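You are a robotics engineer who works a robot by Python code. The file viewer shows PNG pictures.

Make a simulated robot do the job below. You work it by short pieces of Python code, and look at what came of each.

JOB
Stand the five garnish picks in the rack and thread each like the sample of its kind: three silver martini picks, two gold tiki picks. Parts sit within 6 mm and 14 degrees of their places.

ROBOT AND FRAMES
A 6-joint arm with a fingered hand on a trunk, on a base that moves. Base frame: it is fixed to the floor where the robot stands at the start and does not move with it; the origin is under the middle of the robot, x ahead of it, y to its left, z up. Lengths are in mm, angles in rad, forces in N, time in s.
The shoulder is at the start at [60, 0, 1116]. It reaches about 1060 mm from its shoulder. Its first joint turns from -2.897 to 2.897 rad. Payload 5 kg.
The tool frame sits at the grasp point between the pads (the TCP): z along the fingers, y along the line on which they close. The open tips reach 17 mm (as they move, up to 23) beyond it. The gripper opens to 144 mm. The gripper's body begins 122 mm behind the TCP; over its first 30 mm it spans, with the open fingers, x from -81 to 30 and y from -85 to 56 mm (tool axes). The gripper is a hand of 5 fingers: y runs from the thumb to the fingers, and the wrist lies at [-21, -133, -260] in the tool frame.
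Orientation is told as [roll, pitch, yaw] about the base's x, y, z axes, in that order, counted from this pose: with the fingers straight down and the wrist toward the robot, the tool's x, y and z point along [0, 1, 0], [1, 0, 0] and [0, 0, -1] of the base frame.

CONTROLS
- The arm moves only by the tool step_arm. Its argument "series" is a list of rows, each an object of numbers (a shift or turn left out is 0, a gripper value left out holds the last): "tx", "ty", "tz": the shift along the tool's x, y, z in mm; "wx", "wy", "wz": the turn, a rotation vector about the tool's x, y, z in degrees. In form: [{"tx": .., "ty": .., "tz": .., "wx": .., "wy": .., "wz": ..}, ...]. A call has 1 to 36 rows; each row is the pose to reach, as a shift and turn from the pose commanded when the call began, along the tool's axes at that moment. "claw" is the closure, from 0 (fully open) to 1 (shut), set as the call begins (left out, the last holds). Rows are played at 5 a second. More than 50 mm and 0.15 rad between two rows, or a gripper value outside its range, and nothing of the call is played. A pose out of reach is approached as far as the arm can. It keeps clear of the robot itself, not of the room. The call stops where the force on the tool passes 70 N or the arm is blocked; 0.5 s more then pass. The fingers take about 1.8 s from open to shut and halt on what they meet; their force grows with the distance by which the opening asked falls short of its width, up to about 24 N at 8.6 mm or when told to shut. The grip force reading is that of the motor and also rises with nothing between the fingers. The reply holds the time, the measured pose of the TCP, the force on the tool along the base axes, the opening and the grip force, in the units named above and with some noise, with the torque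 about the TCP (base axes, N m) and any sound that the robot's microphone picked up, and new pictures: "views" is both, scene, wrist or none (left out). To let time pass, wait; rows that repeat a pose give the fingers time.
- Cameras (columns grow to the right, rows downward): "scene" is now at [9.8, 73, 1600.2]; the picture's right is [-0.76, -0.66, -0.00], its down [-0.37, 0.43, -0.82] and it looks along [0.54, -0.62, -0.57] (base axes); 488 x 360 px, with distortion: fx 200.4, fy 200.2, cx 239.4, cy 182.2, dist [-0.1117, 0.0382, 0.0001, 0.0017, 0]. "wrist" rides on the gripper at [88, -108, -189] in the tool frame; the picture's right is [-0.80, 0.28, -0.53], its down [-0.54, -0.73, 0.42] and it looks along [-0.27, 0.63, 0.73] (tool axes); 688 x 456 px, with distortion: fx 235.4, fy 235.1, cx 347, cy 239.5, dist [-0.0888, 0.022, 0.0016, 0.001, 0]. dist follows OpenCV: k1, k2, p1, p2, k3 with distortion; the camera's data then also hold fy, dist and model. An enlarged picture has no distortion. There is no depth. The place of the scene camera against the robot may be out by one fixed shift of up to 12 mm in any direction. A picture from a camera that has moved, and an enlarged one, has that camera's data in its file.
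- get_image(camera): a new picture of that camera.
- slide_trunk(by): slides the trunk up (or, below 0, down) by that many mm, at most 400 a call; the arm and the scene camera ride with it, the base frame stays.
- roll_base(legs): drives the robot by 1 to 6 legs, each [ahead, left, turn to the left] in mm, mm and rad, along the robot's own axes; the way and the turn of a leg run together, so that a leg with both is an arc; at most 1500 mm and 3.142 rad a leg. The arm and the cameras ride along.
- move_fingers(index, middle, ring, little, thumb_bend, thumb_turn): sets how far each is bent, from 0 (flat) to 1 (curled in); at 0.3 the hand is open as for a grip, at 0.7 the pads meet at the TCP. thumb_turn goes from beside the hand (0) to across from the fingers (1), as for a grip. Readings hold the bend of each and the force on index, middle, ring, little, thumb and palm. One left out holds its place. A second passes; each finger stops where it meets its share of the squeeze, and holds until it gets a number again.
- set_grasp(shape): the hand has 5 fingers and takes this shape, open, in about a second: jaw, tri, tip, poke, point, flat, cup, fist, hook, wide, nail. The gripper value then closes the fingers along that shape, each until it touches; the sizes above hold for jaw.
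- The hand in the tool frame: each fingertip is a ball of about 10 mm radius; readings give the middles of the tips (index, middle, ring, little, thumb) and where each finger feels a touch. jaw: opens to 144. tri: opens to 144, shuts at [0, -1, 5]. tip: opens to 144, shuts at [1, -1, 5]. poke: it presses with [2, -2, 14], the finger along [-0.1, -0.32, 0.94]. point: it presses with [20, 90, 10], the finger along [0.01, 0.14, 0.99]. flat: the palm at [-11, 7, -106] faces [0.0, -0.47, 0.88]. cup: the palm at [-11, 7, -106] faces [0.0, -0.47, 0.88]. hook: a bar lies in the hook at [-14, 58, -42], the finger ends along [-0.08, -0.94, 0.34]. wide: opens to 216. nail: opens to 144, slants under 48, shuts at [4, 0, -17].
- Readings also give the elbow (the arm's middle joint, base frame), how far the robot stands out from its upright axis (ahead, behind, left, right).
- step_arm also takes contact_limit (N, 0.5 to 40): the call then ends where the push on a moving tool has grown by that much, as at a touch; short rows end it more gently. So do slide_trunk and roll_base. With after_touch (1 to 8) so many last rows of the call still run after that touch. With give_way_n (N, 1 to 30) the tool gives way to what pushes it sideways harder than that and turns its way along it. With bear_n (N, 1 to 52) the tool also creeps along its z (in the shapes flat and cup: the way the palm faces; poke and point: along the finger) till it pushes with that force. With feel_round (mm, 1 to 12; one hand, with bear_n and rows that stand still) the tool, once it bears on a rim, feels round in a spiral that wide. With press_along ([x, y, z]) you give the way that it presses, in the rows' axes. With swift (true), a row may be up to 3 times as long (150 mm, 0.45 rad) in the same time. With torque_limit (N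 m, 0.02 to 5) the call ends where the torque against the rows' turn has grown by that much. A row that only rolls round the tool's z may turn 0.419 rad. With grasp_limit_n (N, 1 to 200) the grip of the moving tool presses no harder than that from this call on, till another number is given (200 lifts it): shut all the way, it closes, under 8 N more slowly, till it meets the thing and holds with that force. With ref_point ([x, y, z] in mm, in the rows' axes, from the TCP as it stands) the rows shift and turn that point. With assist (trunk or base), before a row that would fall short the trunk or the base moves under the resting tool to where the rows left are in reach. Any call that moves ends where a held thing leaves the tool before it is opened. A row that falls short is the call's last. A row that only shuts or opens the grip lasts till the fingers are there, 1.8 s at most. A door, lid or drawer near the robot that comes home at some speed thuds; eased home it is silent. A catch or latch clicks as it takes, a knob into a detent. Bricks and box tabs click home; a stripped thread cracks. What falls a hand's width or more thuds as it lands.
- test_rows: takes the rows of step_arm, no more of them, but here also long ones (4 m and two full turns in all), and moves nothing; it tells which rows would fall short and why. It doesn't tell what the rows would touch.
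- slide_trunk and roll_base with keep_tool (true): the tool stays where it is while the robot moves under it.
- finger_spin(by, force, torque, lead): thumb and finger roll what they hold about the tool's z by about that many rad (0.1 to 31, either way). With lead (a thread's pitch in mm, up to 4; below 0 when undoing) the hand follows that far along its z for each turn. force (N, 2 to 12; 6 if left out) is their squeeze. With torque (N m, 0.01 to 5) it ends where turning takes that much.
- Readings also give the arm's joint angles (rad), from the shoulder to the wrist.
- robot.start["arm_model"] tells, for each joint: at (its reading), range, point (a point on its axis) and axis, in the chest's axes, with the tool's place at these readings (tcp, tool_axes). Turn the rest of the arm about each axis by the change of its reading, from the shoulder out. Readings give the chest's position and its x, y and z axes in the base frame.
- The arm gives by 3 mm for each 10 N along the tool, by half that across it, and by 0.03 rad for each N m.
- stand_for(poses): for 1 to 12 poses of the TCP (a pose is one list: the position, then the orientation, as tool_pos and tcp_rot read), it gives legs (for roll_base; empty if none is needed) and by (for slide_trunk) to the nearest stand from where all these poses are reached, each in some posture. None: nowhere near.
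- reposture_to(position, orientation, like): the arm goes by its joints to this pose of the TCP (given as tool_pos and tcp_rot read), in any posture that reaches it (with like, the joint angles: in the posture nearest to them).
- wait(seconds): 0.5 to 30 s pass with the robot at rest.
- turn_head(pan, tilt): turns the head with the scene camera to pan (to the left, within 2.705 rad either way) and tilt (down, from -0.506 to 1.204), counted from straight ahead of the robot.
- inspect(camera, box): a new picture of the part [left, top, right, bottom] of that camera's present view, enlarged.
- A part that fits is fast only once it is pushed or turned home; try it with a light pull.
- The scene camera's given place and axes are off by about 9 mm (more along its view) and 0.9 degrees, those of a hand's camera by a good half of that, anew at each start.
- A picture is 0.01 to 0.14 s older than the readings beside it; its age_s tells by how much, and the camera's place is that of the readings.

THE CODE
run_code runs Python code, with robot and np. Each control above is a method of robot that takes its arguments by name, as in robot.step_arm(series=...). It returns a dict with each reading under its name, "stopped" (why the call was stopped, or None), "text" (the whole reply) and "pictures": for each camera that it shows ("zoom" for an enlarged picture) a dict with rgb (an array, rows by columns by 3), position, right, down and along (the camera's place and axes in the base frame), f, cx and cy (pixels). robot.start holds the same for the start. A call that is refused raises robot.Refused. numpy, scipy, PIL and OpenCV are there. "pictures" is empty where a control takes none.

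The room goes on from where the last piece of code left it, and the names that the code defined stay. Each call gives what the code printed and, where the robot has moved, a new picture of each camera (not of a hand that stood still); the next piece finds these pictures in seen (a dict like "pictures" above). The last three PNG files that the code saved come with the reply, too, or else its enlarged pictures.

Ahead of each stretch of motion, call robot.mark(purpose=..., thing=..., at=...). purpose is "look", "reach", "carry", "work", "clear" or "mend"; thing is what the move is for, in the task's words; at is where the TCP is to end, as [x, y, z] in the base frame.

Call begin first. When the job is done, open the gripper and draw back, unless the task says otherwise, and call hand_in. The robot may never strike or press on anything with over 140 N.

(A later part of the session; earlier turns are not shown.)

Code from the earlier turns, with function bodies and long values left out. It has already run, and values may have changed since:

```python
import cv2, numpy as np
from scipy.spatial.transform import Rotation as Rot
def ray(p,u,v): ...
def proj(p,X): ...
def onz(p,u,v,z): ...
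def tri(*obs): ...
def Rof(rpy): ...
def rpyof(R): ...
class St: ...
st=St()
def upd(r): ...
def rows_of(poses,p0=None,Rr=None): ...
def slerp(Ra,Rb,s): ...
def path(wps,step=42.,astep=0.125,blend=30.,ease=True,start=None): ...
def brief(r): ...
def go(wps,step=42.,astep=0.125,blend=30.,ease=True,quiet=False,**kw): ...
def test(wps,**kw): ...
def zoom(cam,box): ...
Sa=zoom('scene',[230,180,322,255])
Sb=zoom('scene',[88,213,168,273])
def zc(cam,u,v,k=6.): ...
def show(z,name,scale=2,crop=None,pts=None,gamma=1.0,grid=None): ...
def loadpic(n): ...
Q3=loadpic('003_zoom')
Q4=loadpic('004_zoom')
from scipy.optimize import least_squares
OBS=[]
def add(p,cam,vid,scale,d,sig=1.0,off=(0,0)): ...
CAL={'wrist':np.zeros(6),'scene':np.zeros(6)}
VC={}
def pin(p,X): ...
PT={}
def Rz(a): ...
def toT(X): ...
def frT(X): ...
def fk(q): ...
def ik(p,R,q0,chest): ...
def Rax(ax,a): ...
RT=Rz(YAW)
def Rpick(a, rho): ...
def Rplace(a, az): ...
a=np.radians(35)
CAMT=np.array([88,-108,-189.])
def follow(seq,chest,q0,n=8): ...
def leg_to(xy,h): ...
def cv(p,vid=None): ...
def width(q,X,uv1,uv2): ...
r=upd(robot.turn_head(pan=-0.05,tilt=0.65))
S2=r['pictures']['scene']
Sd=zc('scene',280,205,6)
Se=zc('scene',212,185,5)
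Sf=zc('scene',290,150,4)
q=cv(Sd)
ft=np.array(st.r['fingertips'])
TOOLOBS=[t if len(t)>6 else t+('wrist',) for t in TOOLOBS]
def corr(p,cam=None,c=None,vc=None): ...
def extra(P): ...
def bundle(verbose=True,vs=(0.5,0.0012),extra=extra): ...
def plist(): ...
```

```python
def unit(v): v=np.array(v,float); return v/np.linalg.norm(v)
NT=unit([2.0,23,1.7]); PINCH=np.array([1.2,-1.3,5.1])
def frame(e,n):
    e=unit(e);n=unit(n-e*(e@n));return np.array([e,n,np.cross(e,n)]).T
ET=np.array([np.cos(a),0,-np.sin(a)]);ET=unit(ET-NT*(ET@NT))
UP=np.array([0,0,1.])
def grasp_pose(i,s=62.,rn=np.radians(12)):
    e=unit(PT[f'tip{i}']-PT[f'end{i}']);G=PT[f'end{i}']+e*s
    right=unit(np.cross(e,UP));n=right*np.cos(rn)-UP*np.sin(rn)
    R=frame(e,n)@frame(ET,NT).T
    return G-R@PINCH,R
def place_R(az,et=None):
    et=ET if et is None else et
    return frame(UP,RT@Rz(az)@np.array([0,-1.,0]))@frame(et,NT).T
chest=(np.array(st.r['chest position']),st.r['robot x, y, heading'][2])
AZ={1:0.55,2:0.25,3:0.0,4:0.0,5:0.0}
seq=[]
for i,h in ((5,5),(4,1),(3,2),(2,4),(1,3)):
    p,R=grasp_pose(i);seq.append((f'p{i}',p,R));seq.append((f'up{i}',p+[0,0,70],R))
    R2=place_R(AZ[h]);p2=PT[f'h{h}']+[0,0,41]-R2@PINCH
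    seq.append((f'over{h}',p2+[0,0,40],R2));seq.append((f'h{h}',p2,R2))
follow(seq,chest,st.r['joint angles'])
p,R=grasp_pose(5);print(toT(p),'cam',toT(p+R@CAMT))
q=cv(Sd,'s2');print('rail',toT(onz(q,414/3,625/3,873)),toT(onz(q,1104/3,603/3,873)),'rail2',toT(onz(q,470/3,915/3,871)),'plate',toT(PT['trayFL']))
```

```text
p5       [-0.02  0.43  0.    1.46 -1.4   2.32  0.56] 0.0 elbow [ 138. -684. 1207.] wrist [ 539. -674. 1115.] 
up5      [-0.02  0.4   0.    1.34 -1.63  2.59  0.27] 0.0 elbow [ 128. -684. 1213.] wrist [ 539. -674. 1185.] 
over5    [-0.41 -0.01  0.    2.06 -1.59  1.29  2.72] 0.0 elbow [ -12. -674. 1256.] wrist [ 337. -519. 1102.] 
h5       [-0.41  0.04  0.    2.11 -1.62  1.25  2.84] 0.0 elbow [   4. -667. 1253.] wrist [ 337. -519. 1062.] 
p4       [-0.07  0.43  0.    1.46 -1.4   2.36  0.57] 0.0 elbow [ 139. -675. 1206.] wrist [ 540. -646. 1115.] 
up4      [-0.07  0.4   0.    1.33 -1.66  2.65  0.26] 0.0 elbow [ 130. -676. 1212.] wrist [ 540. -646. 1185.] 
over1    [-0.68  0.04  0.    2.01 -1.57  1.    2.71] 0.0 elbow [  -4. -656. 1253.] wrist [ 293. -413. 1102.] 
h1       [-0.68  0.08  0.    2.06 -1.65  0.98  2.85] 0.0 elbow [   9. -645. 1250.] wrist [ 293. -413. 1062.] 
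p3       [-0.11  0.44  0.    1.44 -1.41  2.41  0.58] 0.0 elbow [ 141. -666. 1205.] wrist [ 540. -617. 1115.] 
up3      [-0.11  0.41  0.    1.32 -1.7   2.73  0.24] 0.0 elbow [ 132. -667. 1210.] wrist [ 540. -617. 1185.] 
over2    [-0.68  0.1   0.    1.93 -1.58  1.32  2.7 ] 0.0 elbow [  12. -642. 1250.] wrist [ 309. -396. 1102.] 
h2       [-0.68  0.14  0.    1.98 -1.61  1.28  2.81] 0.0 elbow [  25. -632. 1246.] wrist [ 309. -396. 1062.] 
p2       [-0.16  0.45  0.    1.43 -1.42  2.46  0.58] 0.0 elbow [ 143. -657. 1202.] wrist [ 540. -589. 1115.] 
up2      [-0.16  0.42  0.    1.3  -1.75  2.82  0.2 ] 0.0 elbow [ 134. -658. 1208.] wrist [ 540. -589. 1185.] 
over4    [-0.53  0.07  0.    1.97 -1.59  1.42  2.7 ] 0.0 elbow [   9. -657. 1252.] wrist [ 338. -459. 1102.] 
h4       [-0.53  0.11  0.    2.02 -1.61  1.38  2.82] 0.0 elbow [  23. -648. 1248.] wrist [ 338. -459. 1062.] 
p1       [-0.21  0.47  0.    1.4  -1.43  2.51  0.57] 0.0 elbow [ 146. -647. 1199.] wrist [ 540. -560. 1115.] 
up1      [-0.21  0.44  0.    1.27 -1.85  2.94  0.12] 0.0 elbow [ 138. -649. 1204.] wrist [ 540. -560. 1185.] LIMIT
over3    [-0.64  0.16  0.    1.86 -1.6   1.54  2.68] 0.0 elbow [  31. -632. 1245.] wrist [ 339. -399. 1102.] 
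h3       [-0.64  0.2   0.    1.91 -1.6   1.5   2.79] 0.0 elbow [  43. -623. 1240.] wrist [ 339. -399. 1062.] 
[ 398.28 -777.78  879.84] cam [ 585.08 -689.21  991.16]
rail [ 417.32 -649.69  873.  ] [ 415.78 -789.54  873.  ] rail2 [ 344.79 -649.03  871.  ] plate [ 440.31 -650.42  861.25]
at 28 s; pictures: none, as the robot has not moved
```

```python
def cap(p,q,r1,r2=None,n=6):
    r2=r1 if r2 is None else r2
    return [np.r_[np.array(p)*(1-s)+np.array(q)*s,r1*(1-s)+r2*s] for s in np.linspace(0,1,n)]
HAND={'thumb':cap((0,-13,4),(0,-24,-22),11,13)+cap((0,-24,-22),(0,-42,-58),14,16)+cap((0,-42,-58),(2,-50,-110),18,25),
'index':cap((2,10,6),(5,20,-18),10,11)+cap((5,20,-18),(8,38,-45),11)+cap((8,38,-45),(15,42,-88),11,15),
'curl':sum([cap(t,(x1,5,z1+5),10)+cap((x1,5,z1+5),(x1,32,z1),10,11)+cap((x1,32,z1),(x2,42,z1-48),11,14) for t,x1,x2,z1 in (((-12,-5,-66),-14,-14,-40),((-36,-10,-78),-39,-41,-47),((-52,-12,-88),-62,-67,-58))],[]),
'palm':sum([cap((x,38,-92),(x*0.55-9,-45,-150),17,26) for x in (12,-14,-40,-64)],[]),
'wrist':cap((-21,-58,-162),(-21,-88,-200),34,42)+cap((-21,-100,-216),(-21,-133,-260),48,58),
'cam':cap((90,-116,-202),(-21,-80,-190),10)+[np.array([90,-117,-204,21.])]}
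HAND={k:np.array(v,float) for k,v in HAND.items()}
STAND=[]
def dseg(P,A,B):
    A=np.array(A,float);B=np.array(B,float);s=np.clip((P-A)@(B-A)/((B-A)@(B-A)),0,1);return np.linalg.norm(P-A-s[:,None]*(B-A),axis=1)
def dbox(P,lo,hi): return np.linalg.norm(np.maximum(np.maximum(np.array(lo)-P,P-np.array(hi)),0),axis=1)
ZT=858.5
def obst(P,stand):
    P=toT(P);d={}
    for n in ('martTip','tikiTip'):
        t=toT(PT[n]);d[n]=np.minimum(dseg(P,[t[0],t[1],930],[t[0],t[1],992])-14,dseg(P,[t[0],t[1],930],t)-2)
    d['block']=dbox(P,[308,-418,850],[480,-350,931]);d['rack']=dbox(P,[530,-703,850],[578,-400,882.5]);d['table']=P[:,2]-ZT
    A=toT(PT['cBR']);B=toT(PT['cTR']);d['card']=np.min([dseg(P,[A[0],y,A[2]],[B[0],y,B[2]]) for y in np.linspace(A[1],-120,30)],0)
    for h in stand:
        t=toT(PT[f'h{h}']);d[f'pick{h}']=np.minimum(dseg(P,t,t+[0,0,91])-2,dseg(P,t,t+[0,0,12])-6)
    return d
def clear(poses,stand=(),hand=None,lim=30,skip=(),pr=True):
    best={}
    for p,R in poses:
        for k,S in (hand or HAND).items():
            for n,d in obst(p+S[:,:3]@R.T,stand).items():
                v=(d-S[:,3]).min()
                if n not in skip and v<best.get(n,(lim,))[0]: best[n]=(round(v),k)
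    if pr: print('   clear',best)
    return best
print(toT(PT['martTip']),toT(PT['tikiTip']),toT(PT['blkNR']),toT(PT['cBR']),toT(PT['cTR']))
for h,stand,azs in ((1,[5],(0.7,0.85,1.0)),(2,[5,1],(0.45,0.6,0.75)),(3,[5,1,2],(0.2,0.35,0.5)),(4,[5,1,2,3],(0,0.12,0.25)),(5,[],(0,0.2))):
    for az in azs:
        R2=place_R(az);p2=PT[f'h{h}']+[0,0,41]-R2@PINCH
        q,e,_=ik(p2,R2,[-0.6,0.1,0,2,-1.6,1.2,2.8],chest);print(h,az,q,end='');clear([(p2,R2)],stand,lim=40)
```

```text
[ 352.8  -385.19 1020.28] [ 436.7  -380.99 1020.64] [ 312.29 -416.25  927.6 ] [ 653.52 -543.39  862.67] [ 803.84 -544.9  1122.71]
1 0.7 [-0.6   0.02  0.    2.13 -1.69  0.75  2.89]   clear {'tikiTip': (26, 'thumb'), 'block': (14, 'thumb'), 'rack': (28, 'curl'), 'table': (37, 'curl'), 'martTip': (25, 'wrist')}
1 0.85 [-0.52 -0.02  0.    2.17 -1.76  0.52  2.96]   clear {'block': (18, 'thumb'), 'rack': (20, 'curl'), 'table': (37, 'curl')}
1 1.0 [-0.42 -0.04  0.    2.19 -1.94  0.28  3.13]   clear {'block': (24, 'thumb'), 'rack': (14, 'curl'), 'table': (37, 'curl')}
2 0.45 [-0.61  0.03  0.    2.11 -1.65  1.01  2.86]   clear {'rack': (30, 'thumb'), 'pick1': (37, 'thumb'), 'table': (37, 'curl'), 'martTip': (29, 'wrist')}
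2 0.6 [-0.54 -0.03  0.    2.19 -1.69  0.78  2.9 ]   clear {'rack': (30, 'thumb'), 'pick1': (38, 'thumb'), 'table': (37, 'curl')}
2 0.75 [-0.44 -0.08  0.    2.24 -1.76  0.55  2.96]   clear {'rack': (26, 'curl'), 'pick1': (40, 'thumb'), 'table': (37, 'curl')}
3 0.2 [-0.59  0.08  0.    2.06 -1.62  1.24  2.83]   clear {'rack': (30, 'thumb'), 'pick2': (31, 'thumb'), 'table': (37, 'curl'), 'martTip': (23, 'wrist')}
3 0.35 [-0.54 -0.    0.    2.16 -1.65  1.03  2.86]   clear {'rack': (30, 'thumb'), 'pick2': (35, 'thumb'), 'table': (37, 'curl')}
3 0.5 [-0.46 -0.07  0.    2.23 -1.69  0.8   2.9 ]   clear {'rack': (30, 'thumb'), 'pick2': (37, 'thumb'), 'table': (37, 'curl')}
4 0 [-0.53  0.11  0.    2.02 -1.61  1.38  2.82]   clear {'rack': (30, 'thumb'), 'pick3': (25, 'thumb'), 'pick5': (30, 'index'), 'table': (37, 'curl'), 'martTip': (26, 'wrist')}
4 0.12 [-0.5   0.04  0.    2.11 -1.63  1.22  2.84]   clear {'rack': (30, 'thumb'), 'pick3': (29, 'thumb'), 'pick5': (26, 'index'), 'table': (37, 'curl')}
4 0.25 [-0.45 -0.03  0.    2.19 -1.65  1.04  2.86]   clear {'rack': (30, 'thumb'), 'pick3': (33, 'thumb'), 'pick5': (20, 'index'), 'table': (37, 'curl')}
5 0 [-0.41  0.04  0.    2.11 -1.62  1.25  2.84]   clear {'rack': (30, 'thumb'), 'table': (37, 'curl')}
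5 0.2 [-0.33 -0.07  0.    2.23 -1.66  0.97  2.87]   clear {'rack': (30, 'thumb'), 'table': (37, 'curl')}
at 28 s; pictures: none, as the robot has not moved
```

```python
AZ={1:0.8,2:0.55,3:0.33,4:0.1,5:0.0}
def L3(p): return [round(float(v),1) for v in p]
pg,Rg=grasp_pose(5)
robot.mark(purpose='reach',thing='gold tiki pick',at=L3(pg))
r=go([(pg+[0,0,18],Rg)],step=30,claw=0.962);print(r['fingertips'],st.p-pg,np.degrees(Rot.from_matrix(st.R@Rg.T).as_rotvec()))
def tipsw(): return [st.p+st.R@np.array(st.r['fingertips'][i]) for i in (0,4)]
Wa=zc('wrist',318,283,5);q=cv(Wa)
show(Wa,'a',2,grid=50,gamma=0.7,pts=[pin(q,x) for x in tipsw()+[PT[n] for n in('tip5','c5','tip4','c4','end5','c3')]])
u,v=proj(cv(seen['scene']|{'cam':'scene'},'s2'),st.p);Sg=zc('scene',u-8,v,6);q=cv(Sg,'s2')
show(Sg,'b',3,grid=50,gamma=0.7,pts=[pin(q,x) for x in tipsw()+[PT[n] for n in('tip5','c5','tip4','c4','end5')]])
```

```text
t 29.1 pos [230.9, -841.6, 897.3] rot [-0.625, 0.101, -1.826] F [-0.5, 0.0, 0.2] w 4.4 gf 0.0 ff [0.0, 0.0, 0.0, 0.0, 0.1, 0.1] stopped None
[[0.6, 12.5, 6.2], [-12.1, -4.7, -67.3], [-34.6, -10.0, -78.1], [-52.9, -10.7, -88.4], [0.1, -14.3, 4.7]] [-0.71  0.97 17.46] [ 0.06 -0.22 -0.13]
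at 29 s; pictures: scene, wrist, a.png, b.png
```

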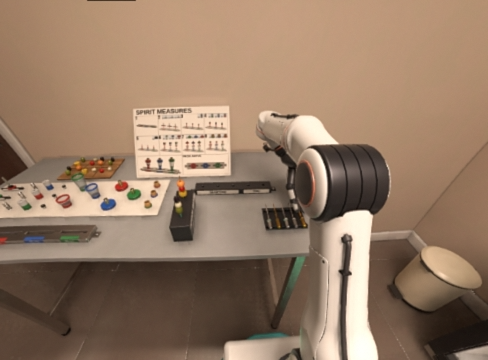

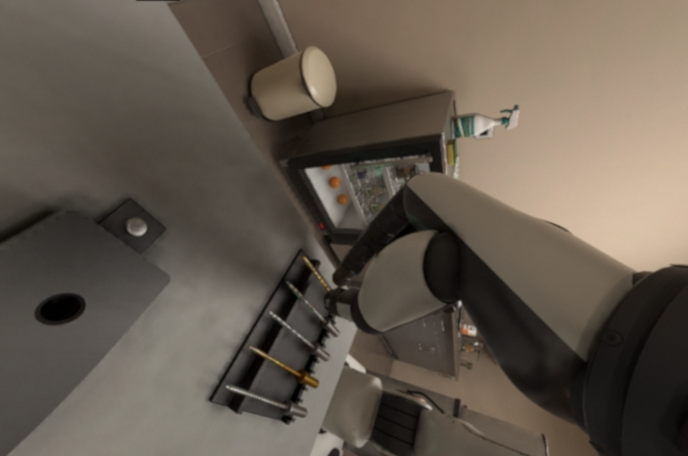

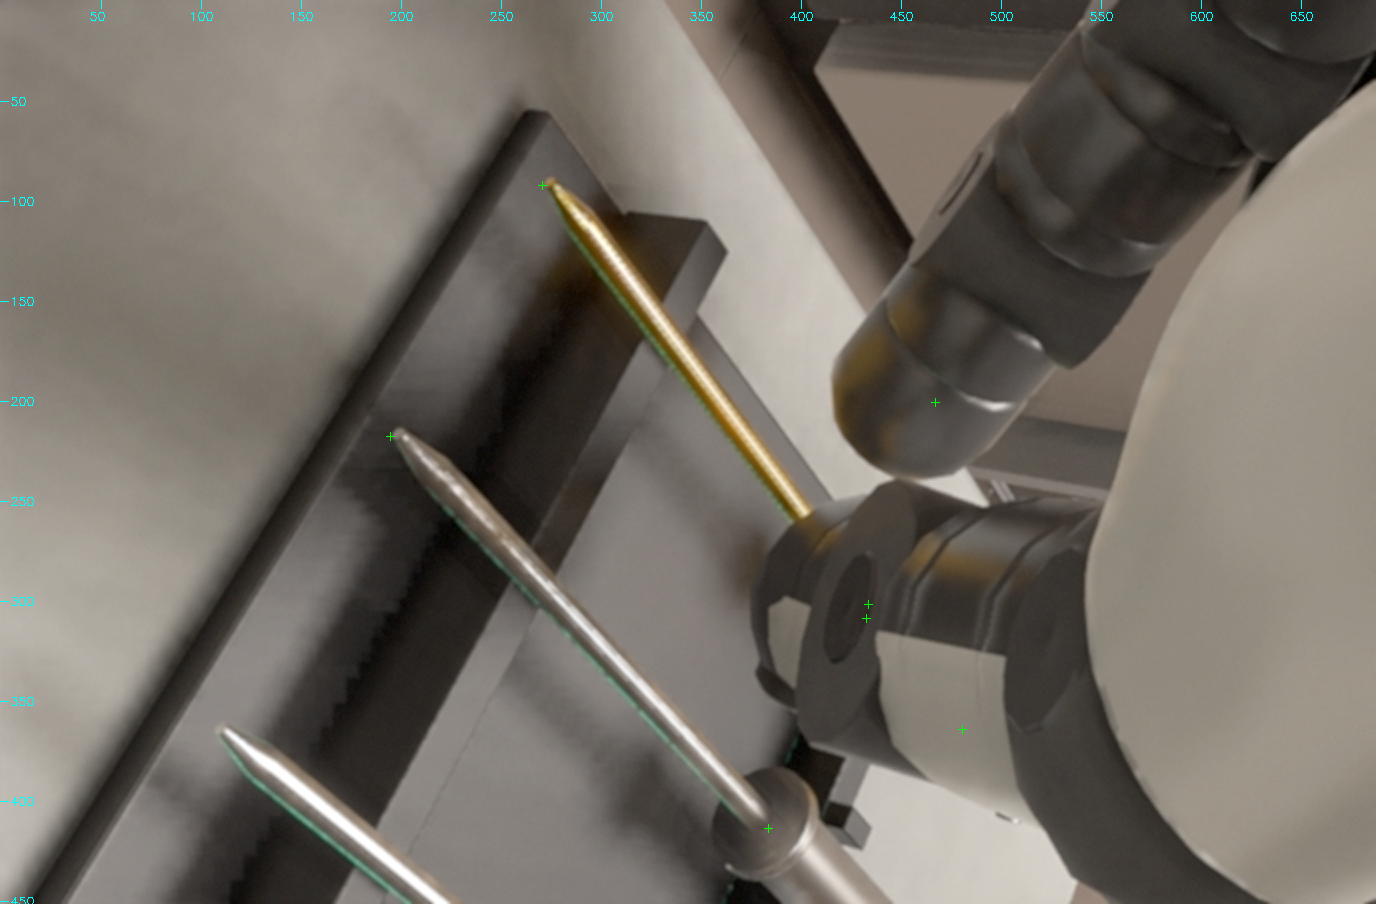

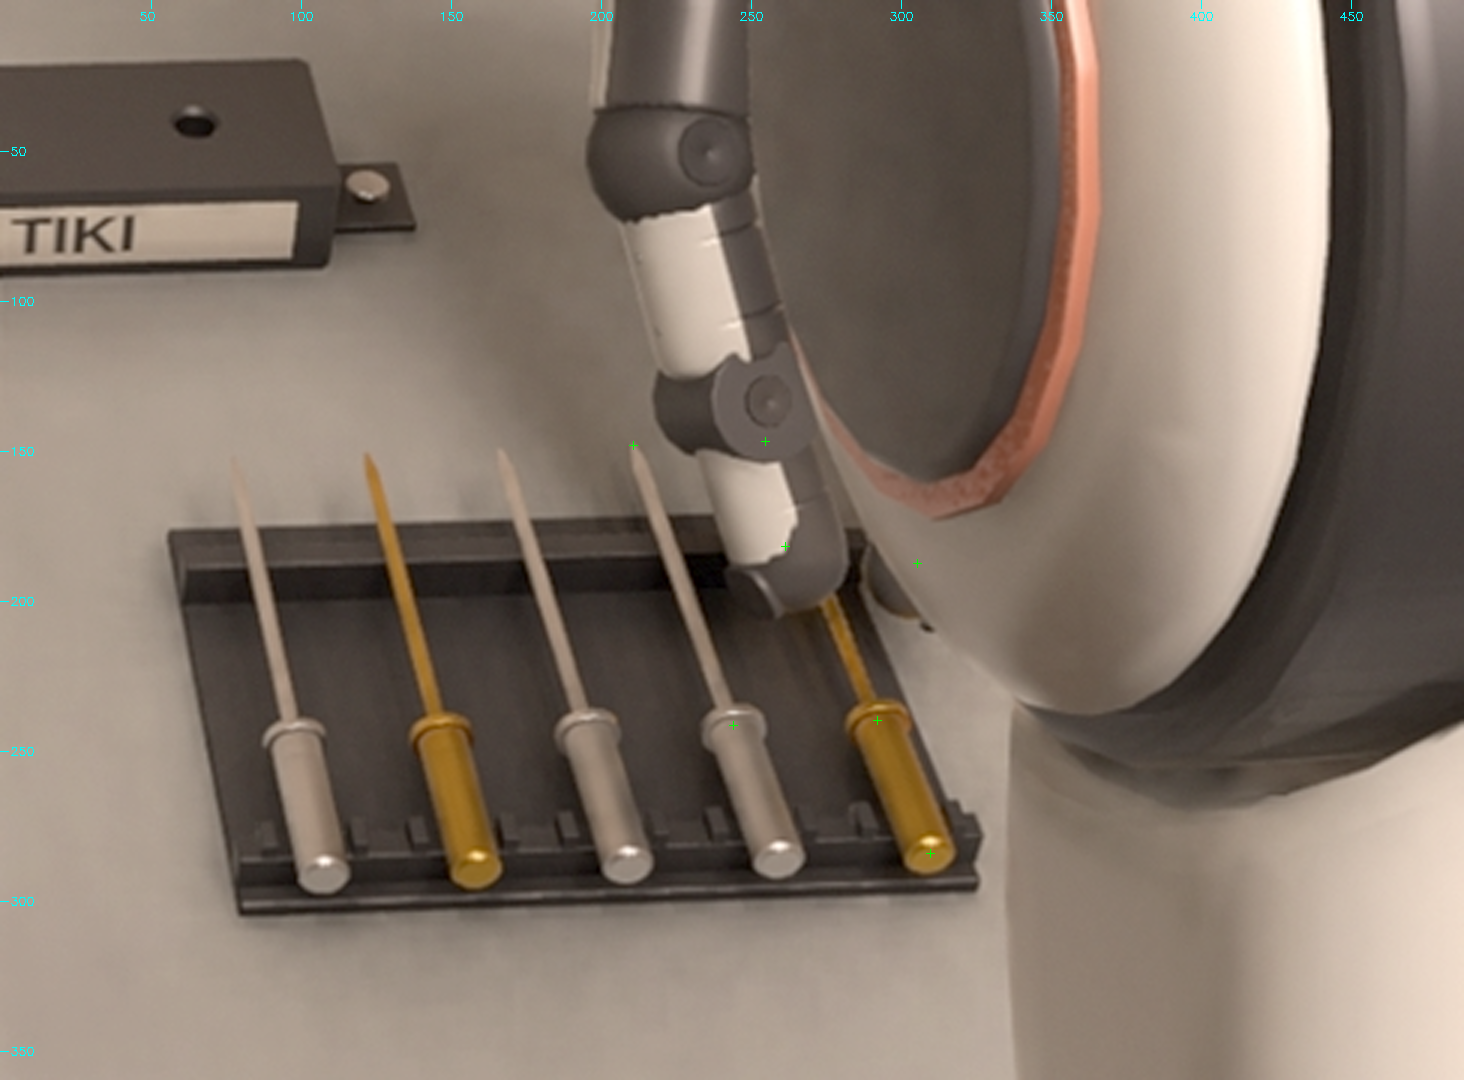

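```python
Wb=zc('wrist',100,265,3);Wc=zc('wrist',268,355,3.6)
show(Wb,'a',2,grid=50,gamma=0.7,pts=[pin(cv(Wb),PT[n]) for n in('h5','scrR')]);show(Wc,'b',2,grid=50,gamma=0.7,pts=[pin(cv(Wc),PT[n]) for n in('tip1','tip2','tip3','tip4','c1','c2','c3','c4','trayFL')])
r=robot.get_image(camera='wrist');print(r['text'])
```

```text
taken
at 29 s; pictures: a.png, b.png
```

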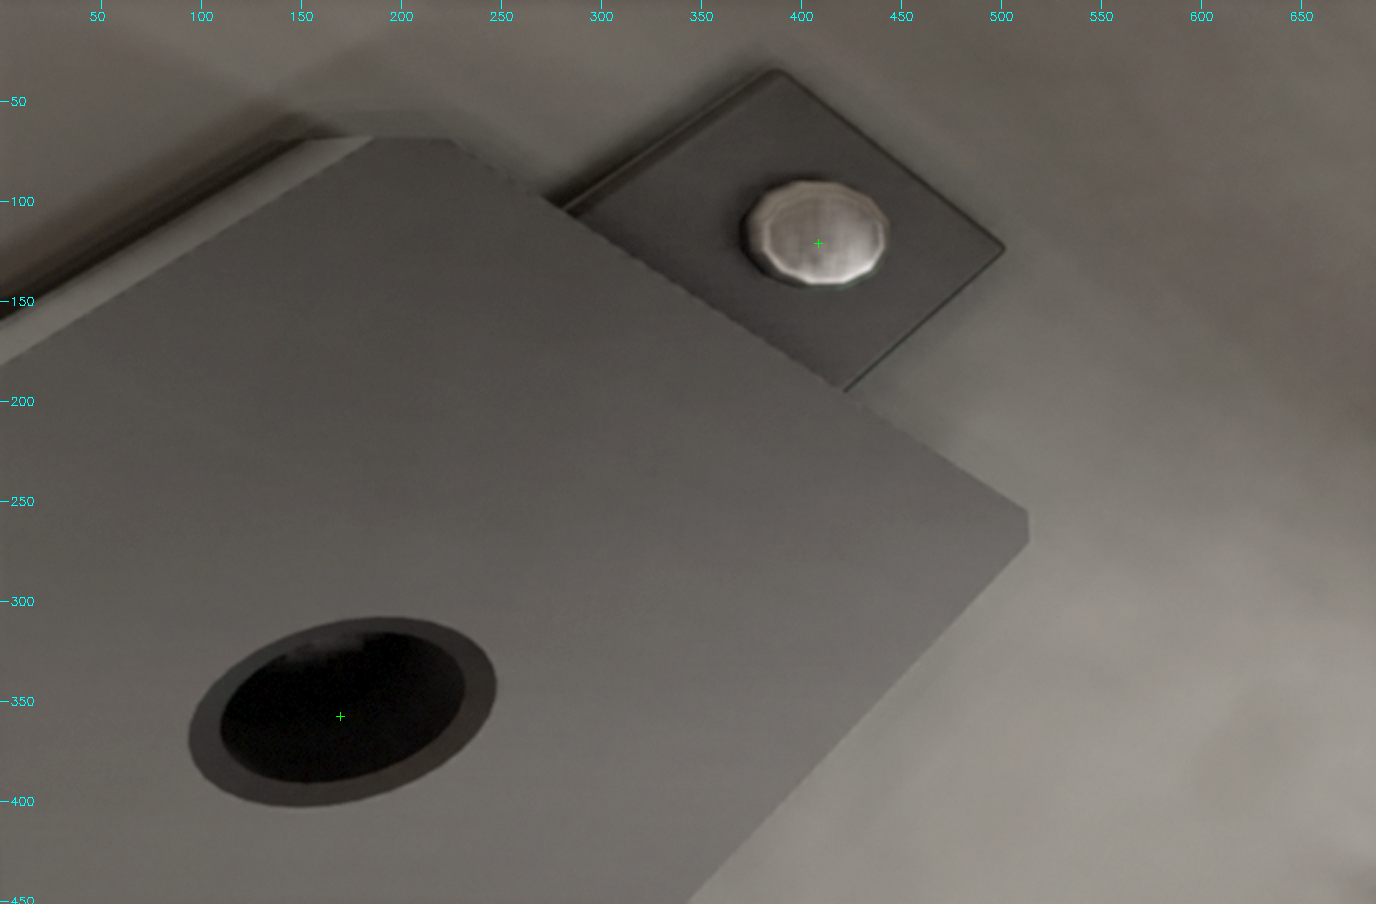

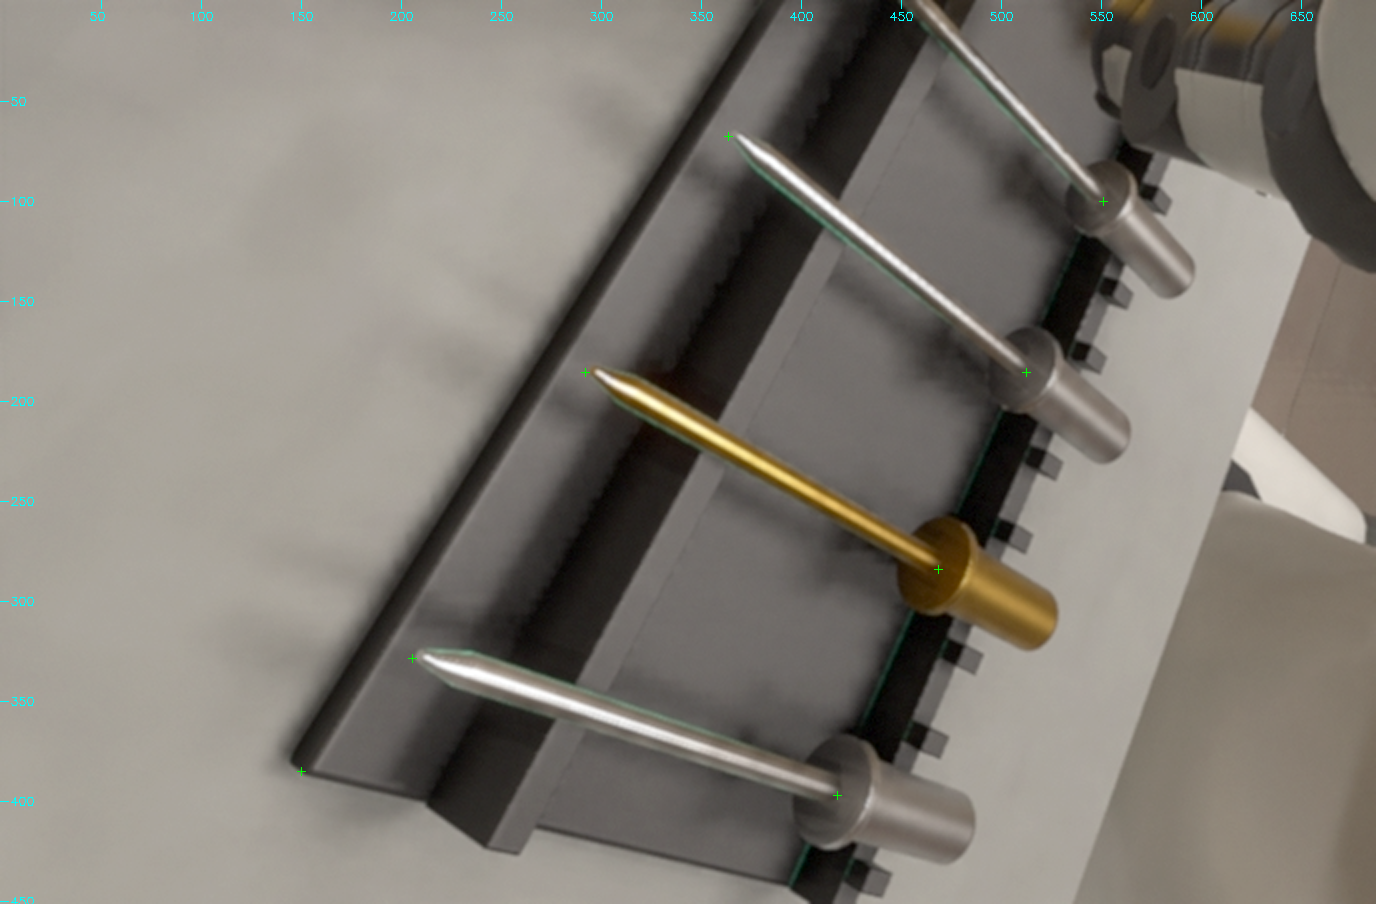

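```python
add(Wa,'wrist','w4',2,dict(tip5=(548,180),tip4=(397,430)),1.5)
add(Wb,'wrist','w4',2,dict(h5=(343,712),scrR=(822,236)),2.0)
add(Wc,'wrist','w4',2,dict(tip3=(733,133),tip2=(594,370),tip1=(417,656),c4=(1101,198),c3=(1026,370),c2=(938,566),c1=(837,792),trayFL=(304,770)),1.3)
OBS[:]=[o for o in OBS if not(o[2]=='w1' and o[3]=='tip1')]
bundle();plist()
NT=unit([1.0,24,1.5]); PINCH=np.array([0.6,-0.9,5.4])
ET=np.array([np.cos(a),0,-np.sin(a)]);ET=unit(ET-NT*(ET@NT))
pg,Rg=grasp_pose(5);print(toT(pg-st.p),np.degrees(Rot.from_matrix(st.R@Rg.T).as_rotvec()))
```

```text
wrist [ 4.06  0.59 -6.68] [-0.09 -0.05 -0.41] sd [0.76 0.87 1.23] [0.12 0.1  0.14]
scene [-3.36  9.09 -4.59] [0.28 0.56 0.1 ] [-8.16  2.47 -5.27] sd [2.94 5.19 4.33] [0.13 0.13 0.13]
sd c5 [0.73 0.64 0.91] sd h5 [0.99 0.87 1.1 ]
rms 0.45079665613871966
   ('s1', 'blkNL', array([2.05, 1.1 ]))
   ('tool', 'wrist[-15.7  81.9   5.7]', array([0.66, 0.56]))
   ('tool', 'wrist[ 9.7 81.4  4.2]', array([ 0.5 , -0.16]))
   ('tool', 'wrist[ 2.1 14.   5.9]', array([-0.3 , -0.47]))
   ('tool', 'scene[  0.2 -17.5   4.2]', array([-0.53, -0.23]))
s1 [ 0.04 -0.01  0.03] [-0.02 -0.01  0.05]
s2 [-0.17 -0.06 -0.08] [-0.    0.03 -0.09]
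w0 [ 0.05 -0.1   0.03] [-0.05  0.01  0.04]
w1 [ 0.03 -0.02  0.11] [ 0.03 -0.02 -0.01]
w3 [0.11 0.08 0.07] [ 0.   -0.02 -0.03]
w4 [-0.07  0.12 -0.16] [ 0.01  0.02 -0.  ]
h [ 555.1 -431.2  883.3] [ 554.2 -491.5  883.3] [ 553.5 -551.5  883.3] [ 552.6 -611.8  883.3] [ 551.7 -672.   883.3]
c [ 369.1 -663.   876.2] [ 368.5 -691.1  876.2] [ 368.  -719.3  876.2] [ 367.6 -747.4  876.2] [ 367.1 -775.4  876.2]
tip [ 448.4 -664.2  875.3] [ 447.7 -692.5  875.4] [ 447.4 -720.6  875.2] [ 447.  -748.9  875.3] [ 446.6 -776.9  875.3]
end [ 336.1 -662.8  876.1] [ 335.9 -690.7  876.1] [ 335.5 -718.8  876.1] [ 335.2 -746.8  876.1] [ 334.7 -774.9  876.1]
[  1.88  -0.6  -17.07] [-1.77  0.83 -1.85]
at 29 s; pictures: none, as the robot has not moved
```

```python
r=go([(pg+[0,0,8],Rg),(pg,Rg)],step=5,blend=3,contact_limit=3);print(r['fingertips'],toT(st.p-pg),np.degrees(Rot.from_matrix(st.R@Rg.T).as_rotvec()))
def look2(pts=[],name='ab',k=5):
    Wa=zc('wrist',325,275,k);q=cv(Wa)
    show(Wa,name[0],2,grid=50,gamma=0.7,pts=[pin(q,x) for x in tipsw()+pts])
    u,v=proj(corr(S2,'scene'),st.p);Sg=zc('scene',u-4,v,6);q=cv(Sg,'s2')
    show(Sg,name[1],3,grid=50,gamma=0.7,pts=[pin(q,x) for x in tipsw()+pts]);return Wa,Sg
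Wa,Sg=look2([PT[n] for n in('tip5','c5','tip4','c4','end5')])
```

```text
t 31.2 pos [232.8, -843.6, 882.0] rot [-0.622, 0.131, -1.791] F [0.3, 0.3, 0.2] w 4.5 gf 0.0 ff [0.1, 0.1, 0.0, 0.0, 0.1, 0.0] stopped None
[[0.6, 12.5, 6.2], [-12.1, -4.7, -67.3], [-34.6, -10.0, -78.1], [-51.6, -11.2, -88.1], [0.1, -14.3, 4.7]] [ 0.39 -0.97  1.77] [-0.15  0.25  0.14]
at 31 s; pictures: scene, wrist, a.png, b.png
```

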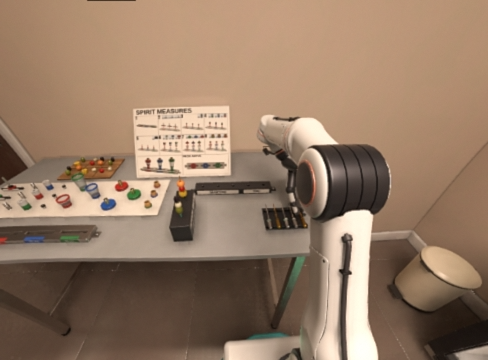

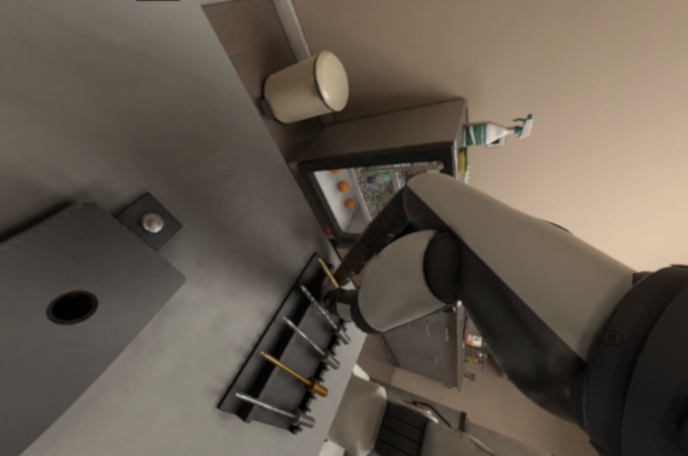

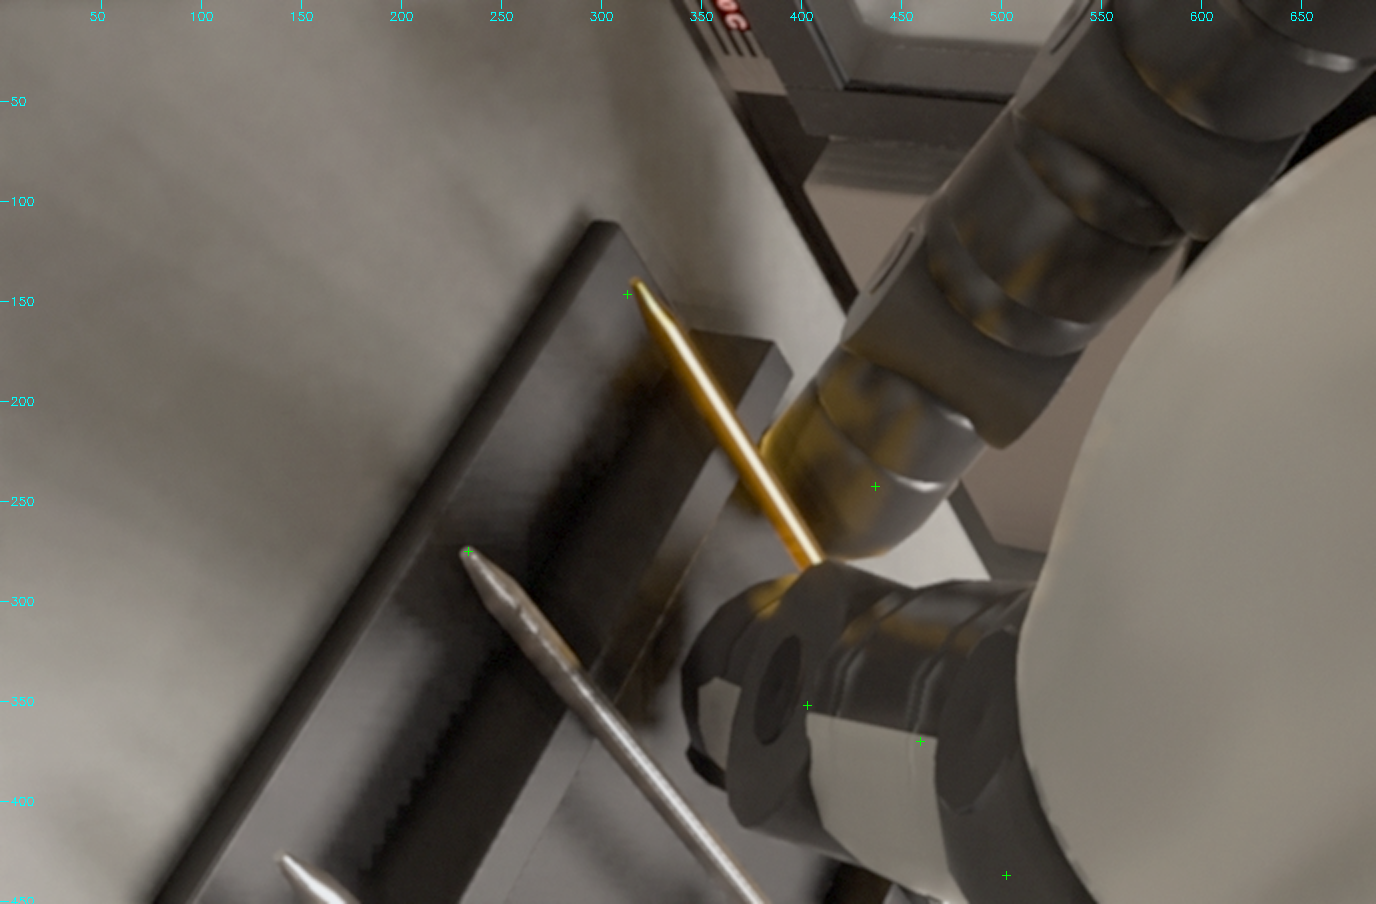

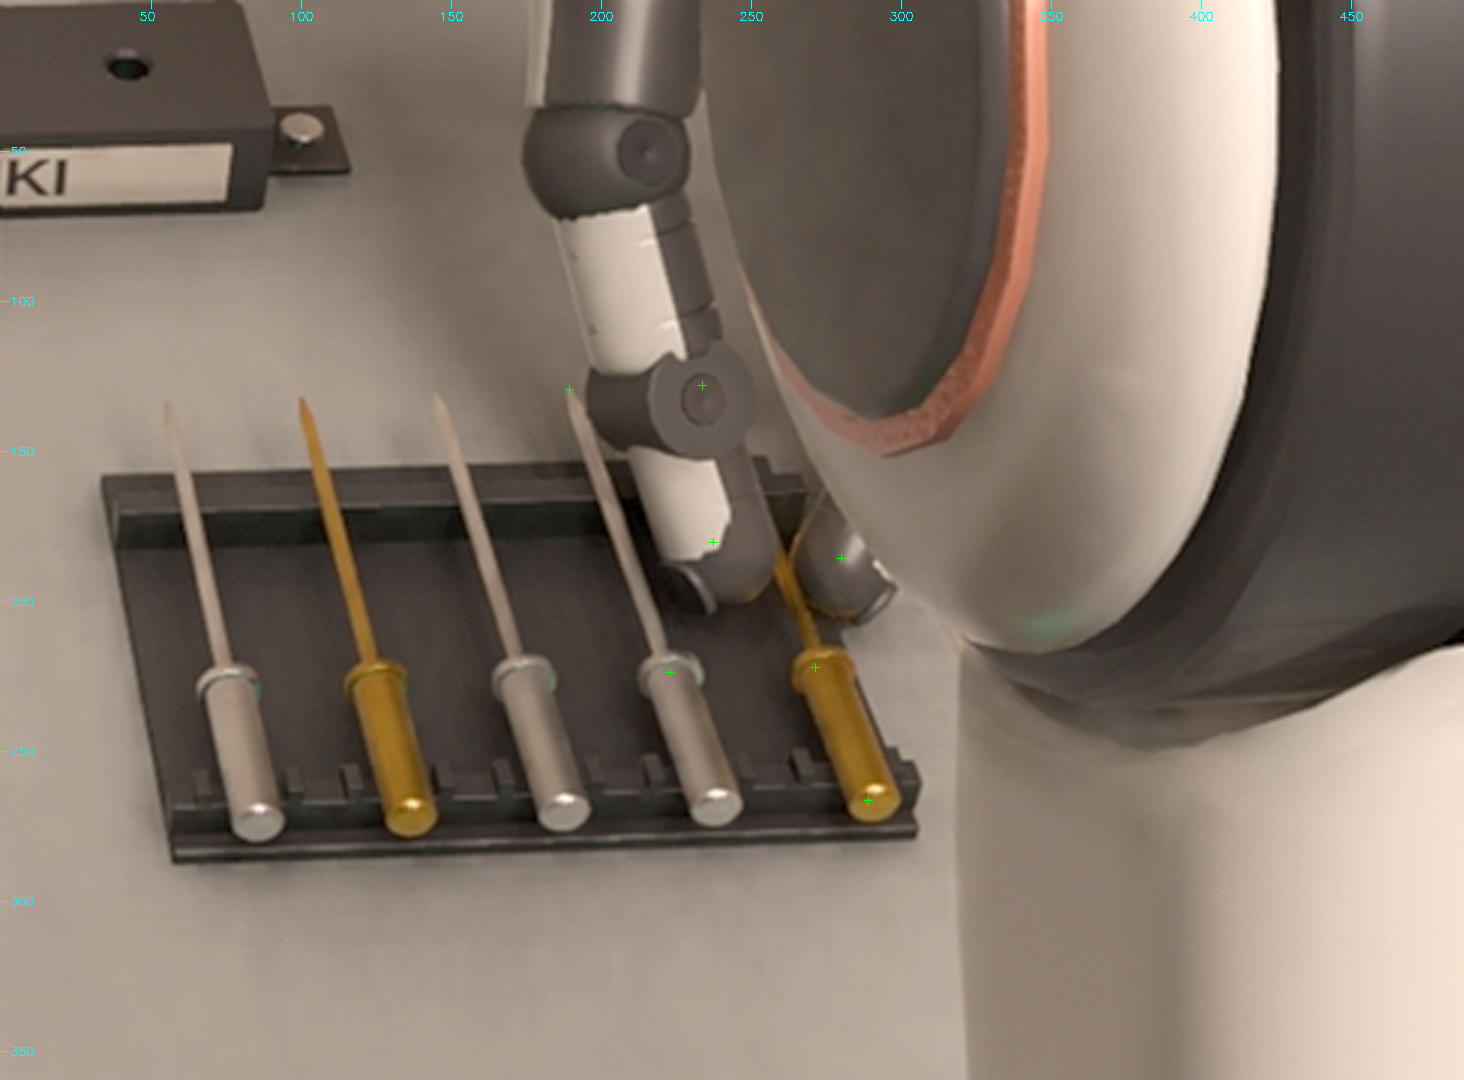

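```python
r=go([(st.p+[0,0,-1.7],st.R)],contact_limit=3);print(toT(st.p-pg))
r=upd(robot.step_arm(series=[{'tz':0},{'tz':0}],claw=1.0,grasp_limit_n=12));print(r['text']);print(toT(st.p-pg))
Wa,Sg=look2([PT[n] for n in('tip5','c5','tip4','c4','end5')])
```

```text
t 32.3 pos [233.3, -844.6, 881.0] rot [-0.622, 0.131, -1.791] F [0.2, -1.6, 1.3] w 5.2 gf 0.0 ff [0.9, 0.1, 0.0, 0.0, 0.1, 0.1] stopped stopped in row 1: the force on the tool changed by as much as was asked; the commanded pose now lies on the row's line, as far along as the tool got
[ 1.08 -1.85  0.77]
t: 33.6
tool_pos: [232.5, -844.7, 880.1]
tcp_rot: [-0.624, 0.129, -1.791]
wrist_force: [-1.9, -4.7, 1.3]
mean force: [-0.55, -1.71, 1.69]
ft_torque: [-0.1, 0.08, 0.01]
grip_width: 0.4
grip_force: 11.8
shape: tip
bend: [0.7, 0.98, 0.99, 1.0, 0.72, 1.0]
finger forces: [0.0, 0.0, 0.0, 0.0, 0.0, 0.0]
fingertips: [[2.0, 8.2, 5.0], [-12.0, -5.9, -77.2], [-34.9, -10.0, -86.8], [-51.2, -10.0, -95.9], [0.1, -4.3, 2.3]]
joint angles: [-0.017, 0.414, 0.0, 1.471, -1.361, 2.278, 0.55]
elbow: [-9.9, -697.1, 1212.7]
joints allow a turn about the tool's z of: [0.349, -3.142]
trunk travel left (down, up): [-311.0, 279.0]
robot x, y, heading: [-241.7, -656.7, -0.2]
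stands out: [721.0, 319.0, 319.0, 319.0]
chest position: [-243.7, -654.1, 901.2]
chest axes: [[0.9794, -0.202, -0.001], [0.202, 0.9794, 0.0], [0.001, -0.0002, 1.0]]
head pan, tilt: [-0.052, 0.648]
[ 0.32 -2.11 -0.13]
at 34 s; pictures: scene, wrist, a.png, b.png
```

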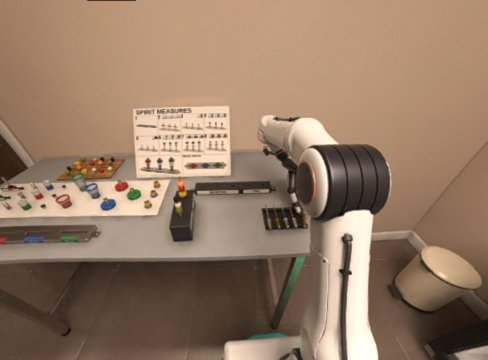

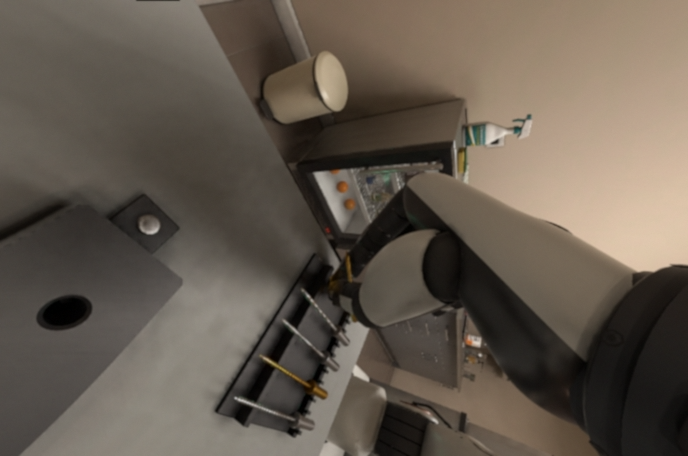

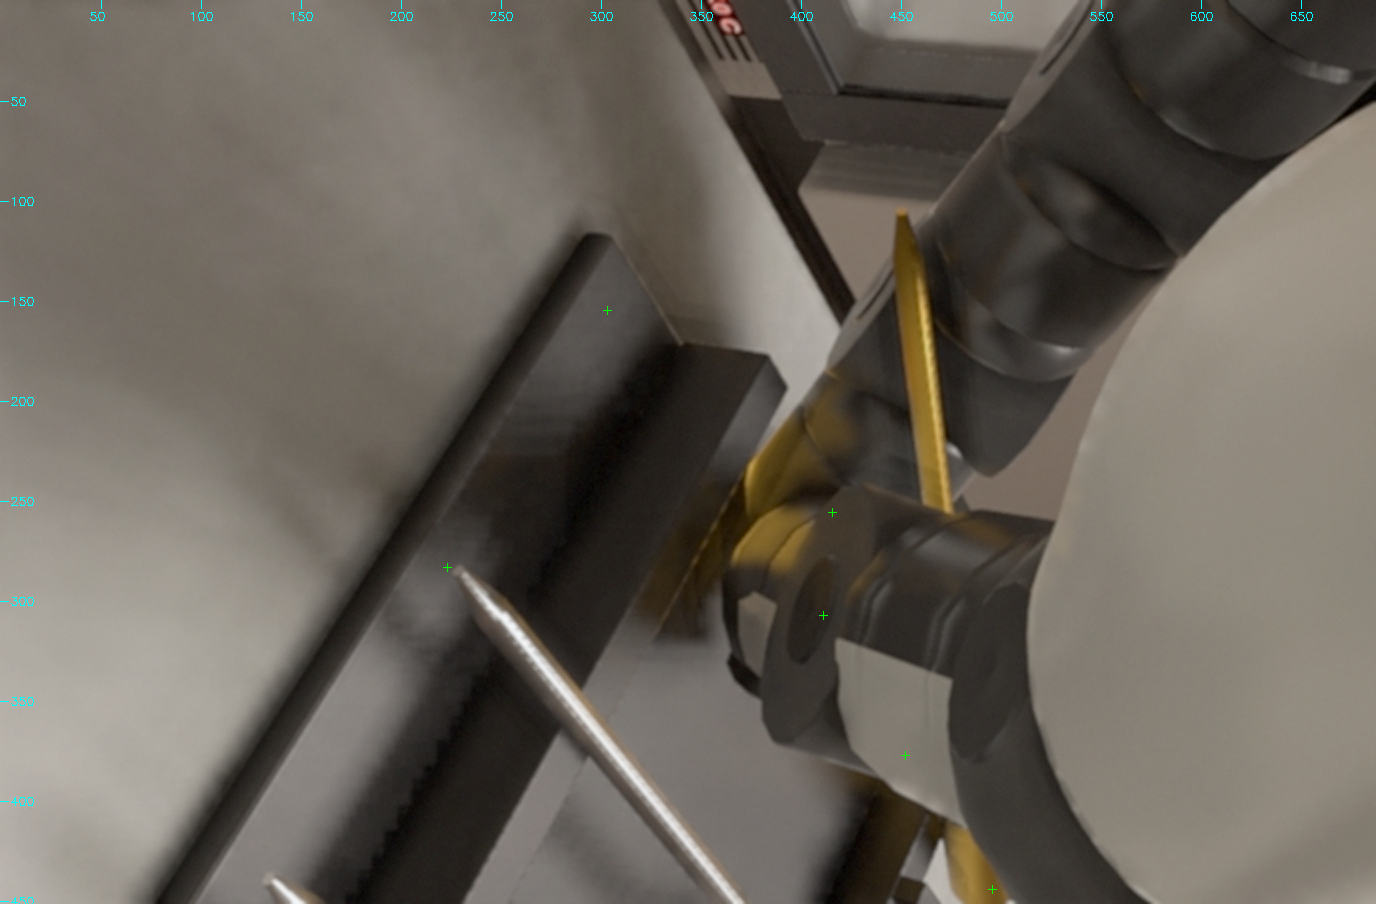

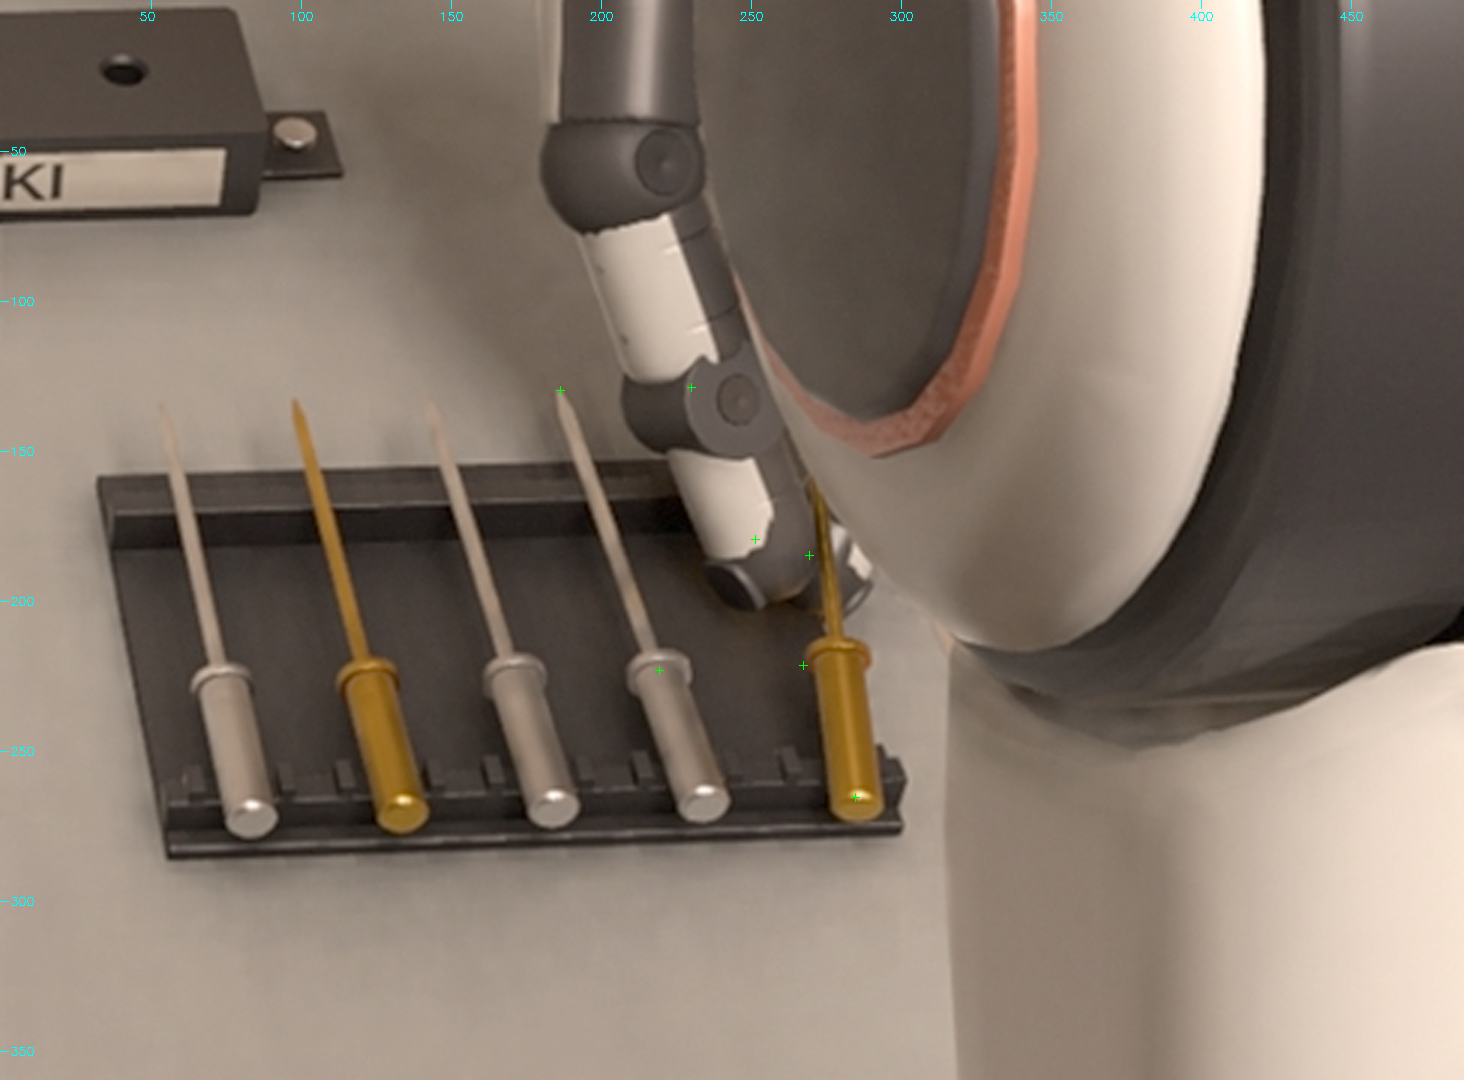

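```python
pg,Rg=grasp_pose(5,rn=np.radians(3))
robot.mark(purpose='mend',thing='gold tiki pick',at=L3(pg))
r=go([(pg+[0,0,0.5],Rg)],astep=0.04,claw=0.955,grasp_limit_n=5);print(r['fingertips'],r['bend'],toT(st.p-pg),np.degrees(Rot.from_matrix(st.R@Rg.T).as_rotvec()))
Wa,Sg=look2([PT[n] for n in('tip5','c5','tip4','c4','end5')])
```

```text
t 35.7 pos [233.2, -840.9, 882.2] rot [-0.616, -0.019, -1.791] F [-0.2, 0.0, 0.8] w 5.9 gf 0.0 ff [0.0, 0.1, 0.0, 0.0, 0.6, 0.0] stopped None
[[1.4, 13.9, 5.2], [-12.0, -4.4, -66.2], [-34.8, -9.6, -79.5], [-51.4, -11.6, -88.3], [0.3, -14.1, 4.2]] [0.66, 0.93, 0.95, 0.96, 0.68, 1.0] [0.21 1.02 1.79] [ 0.17 -0.18  0.05]
at 36 s; pictures: scene, wrist, a.png, b.png
```

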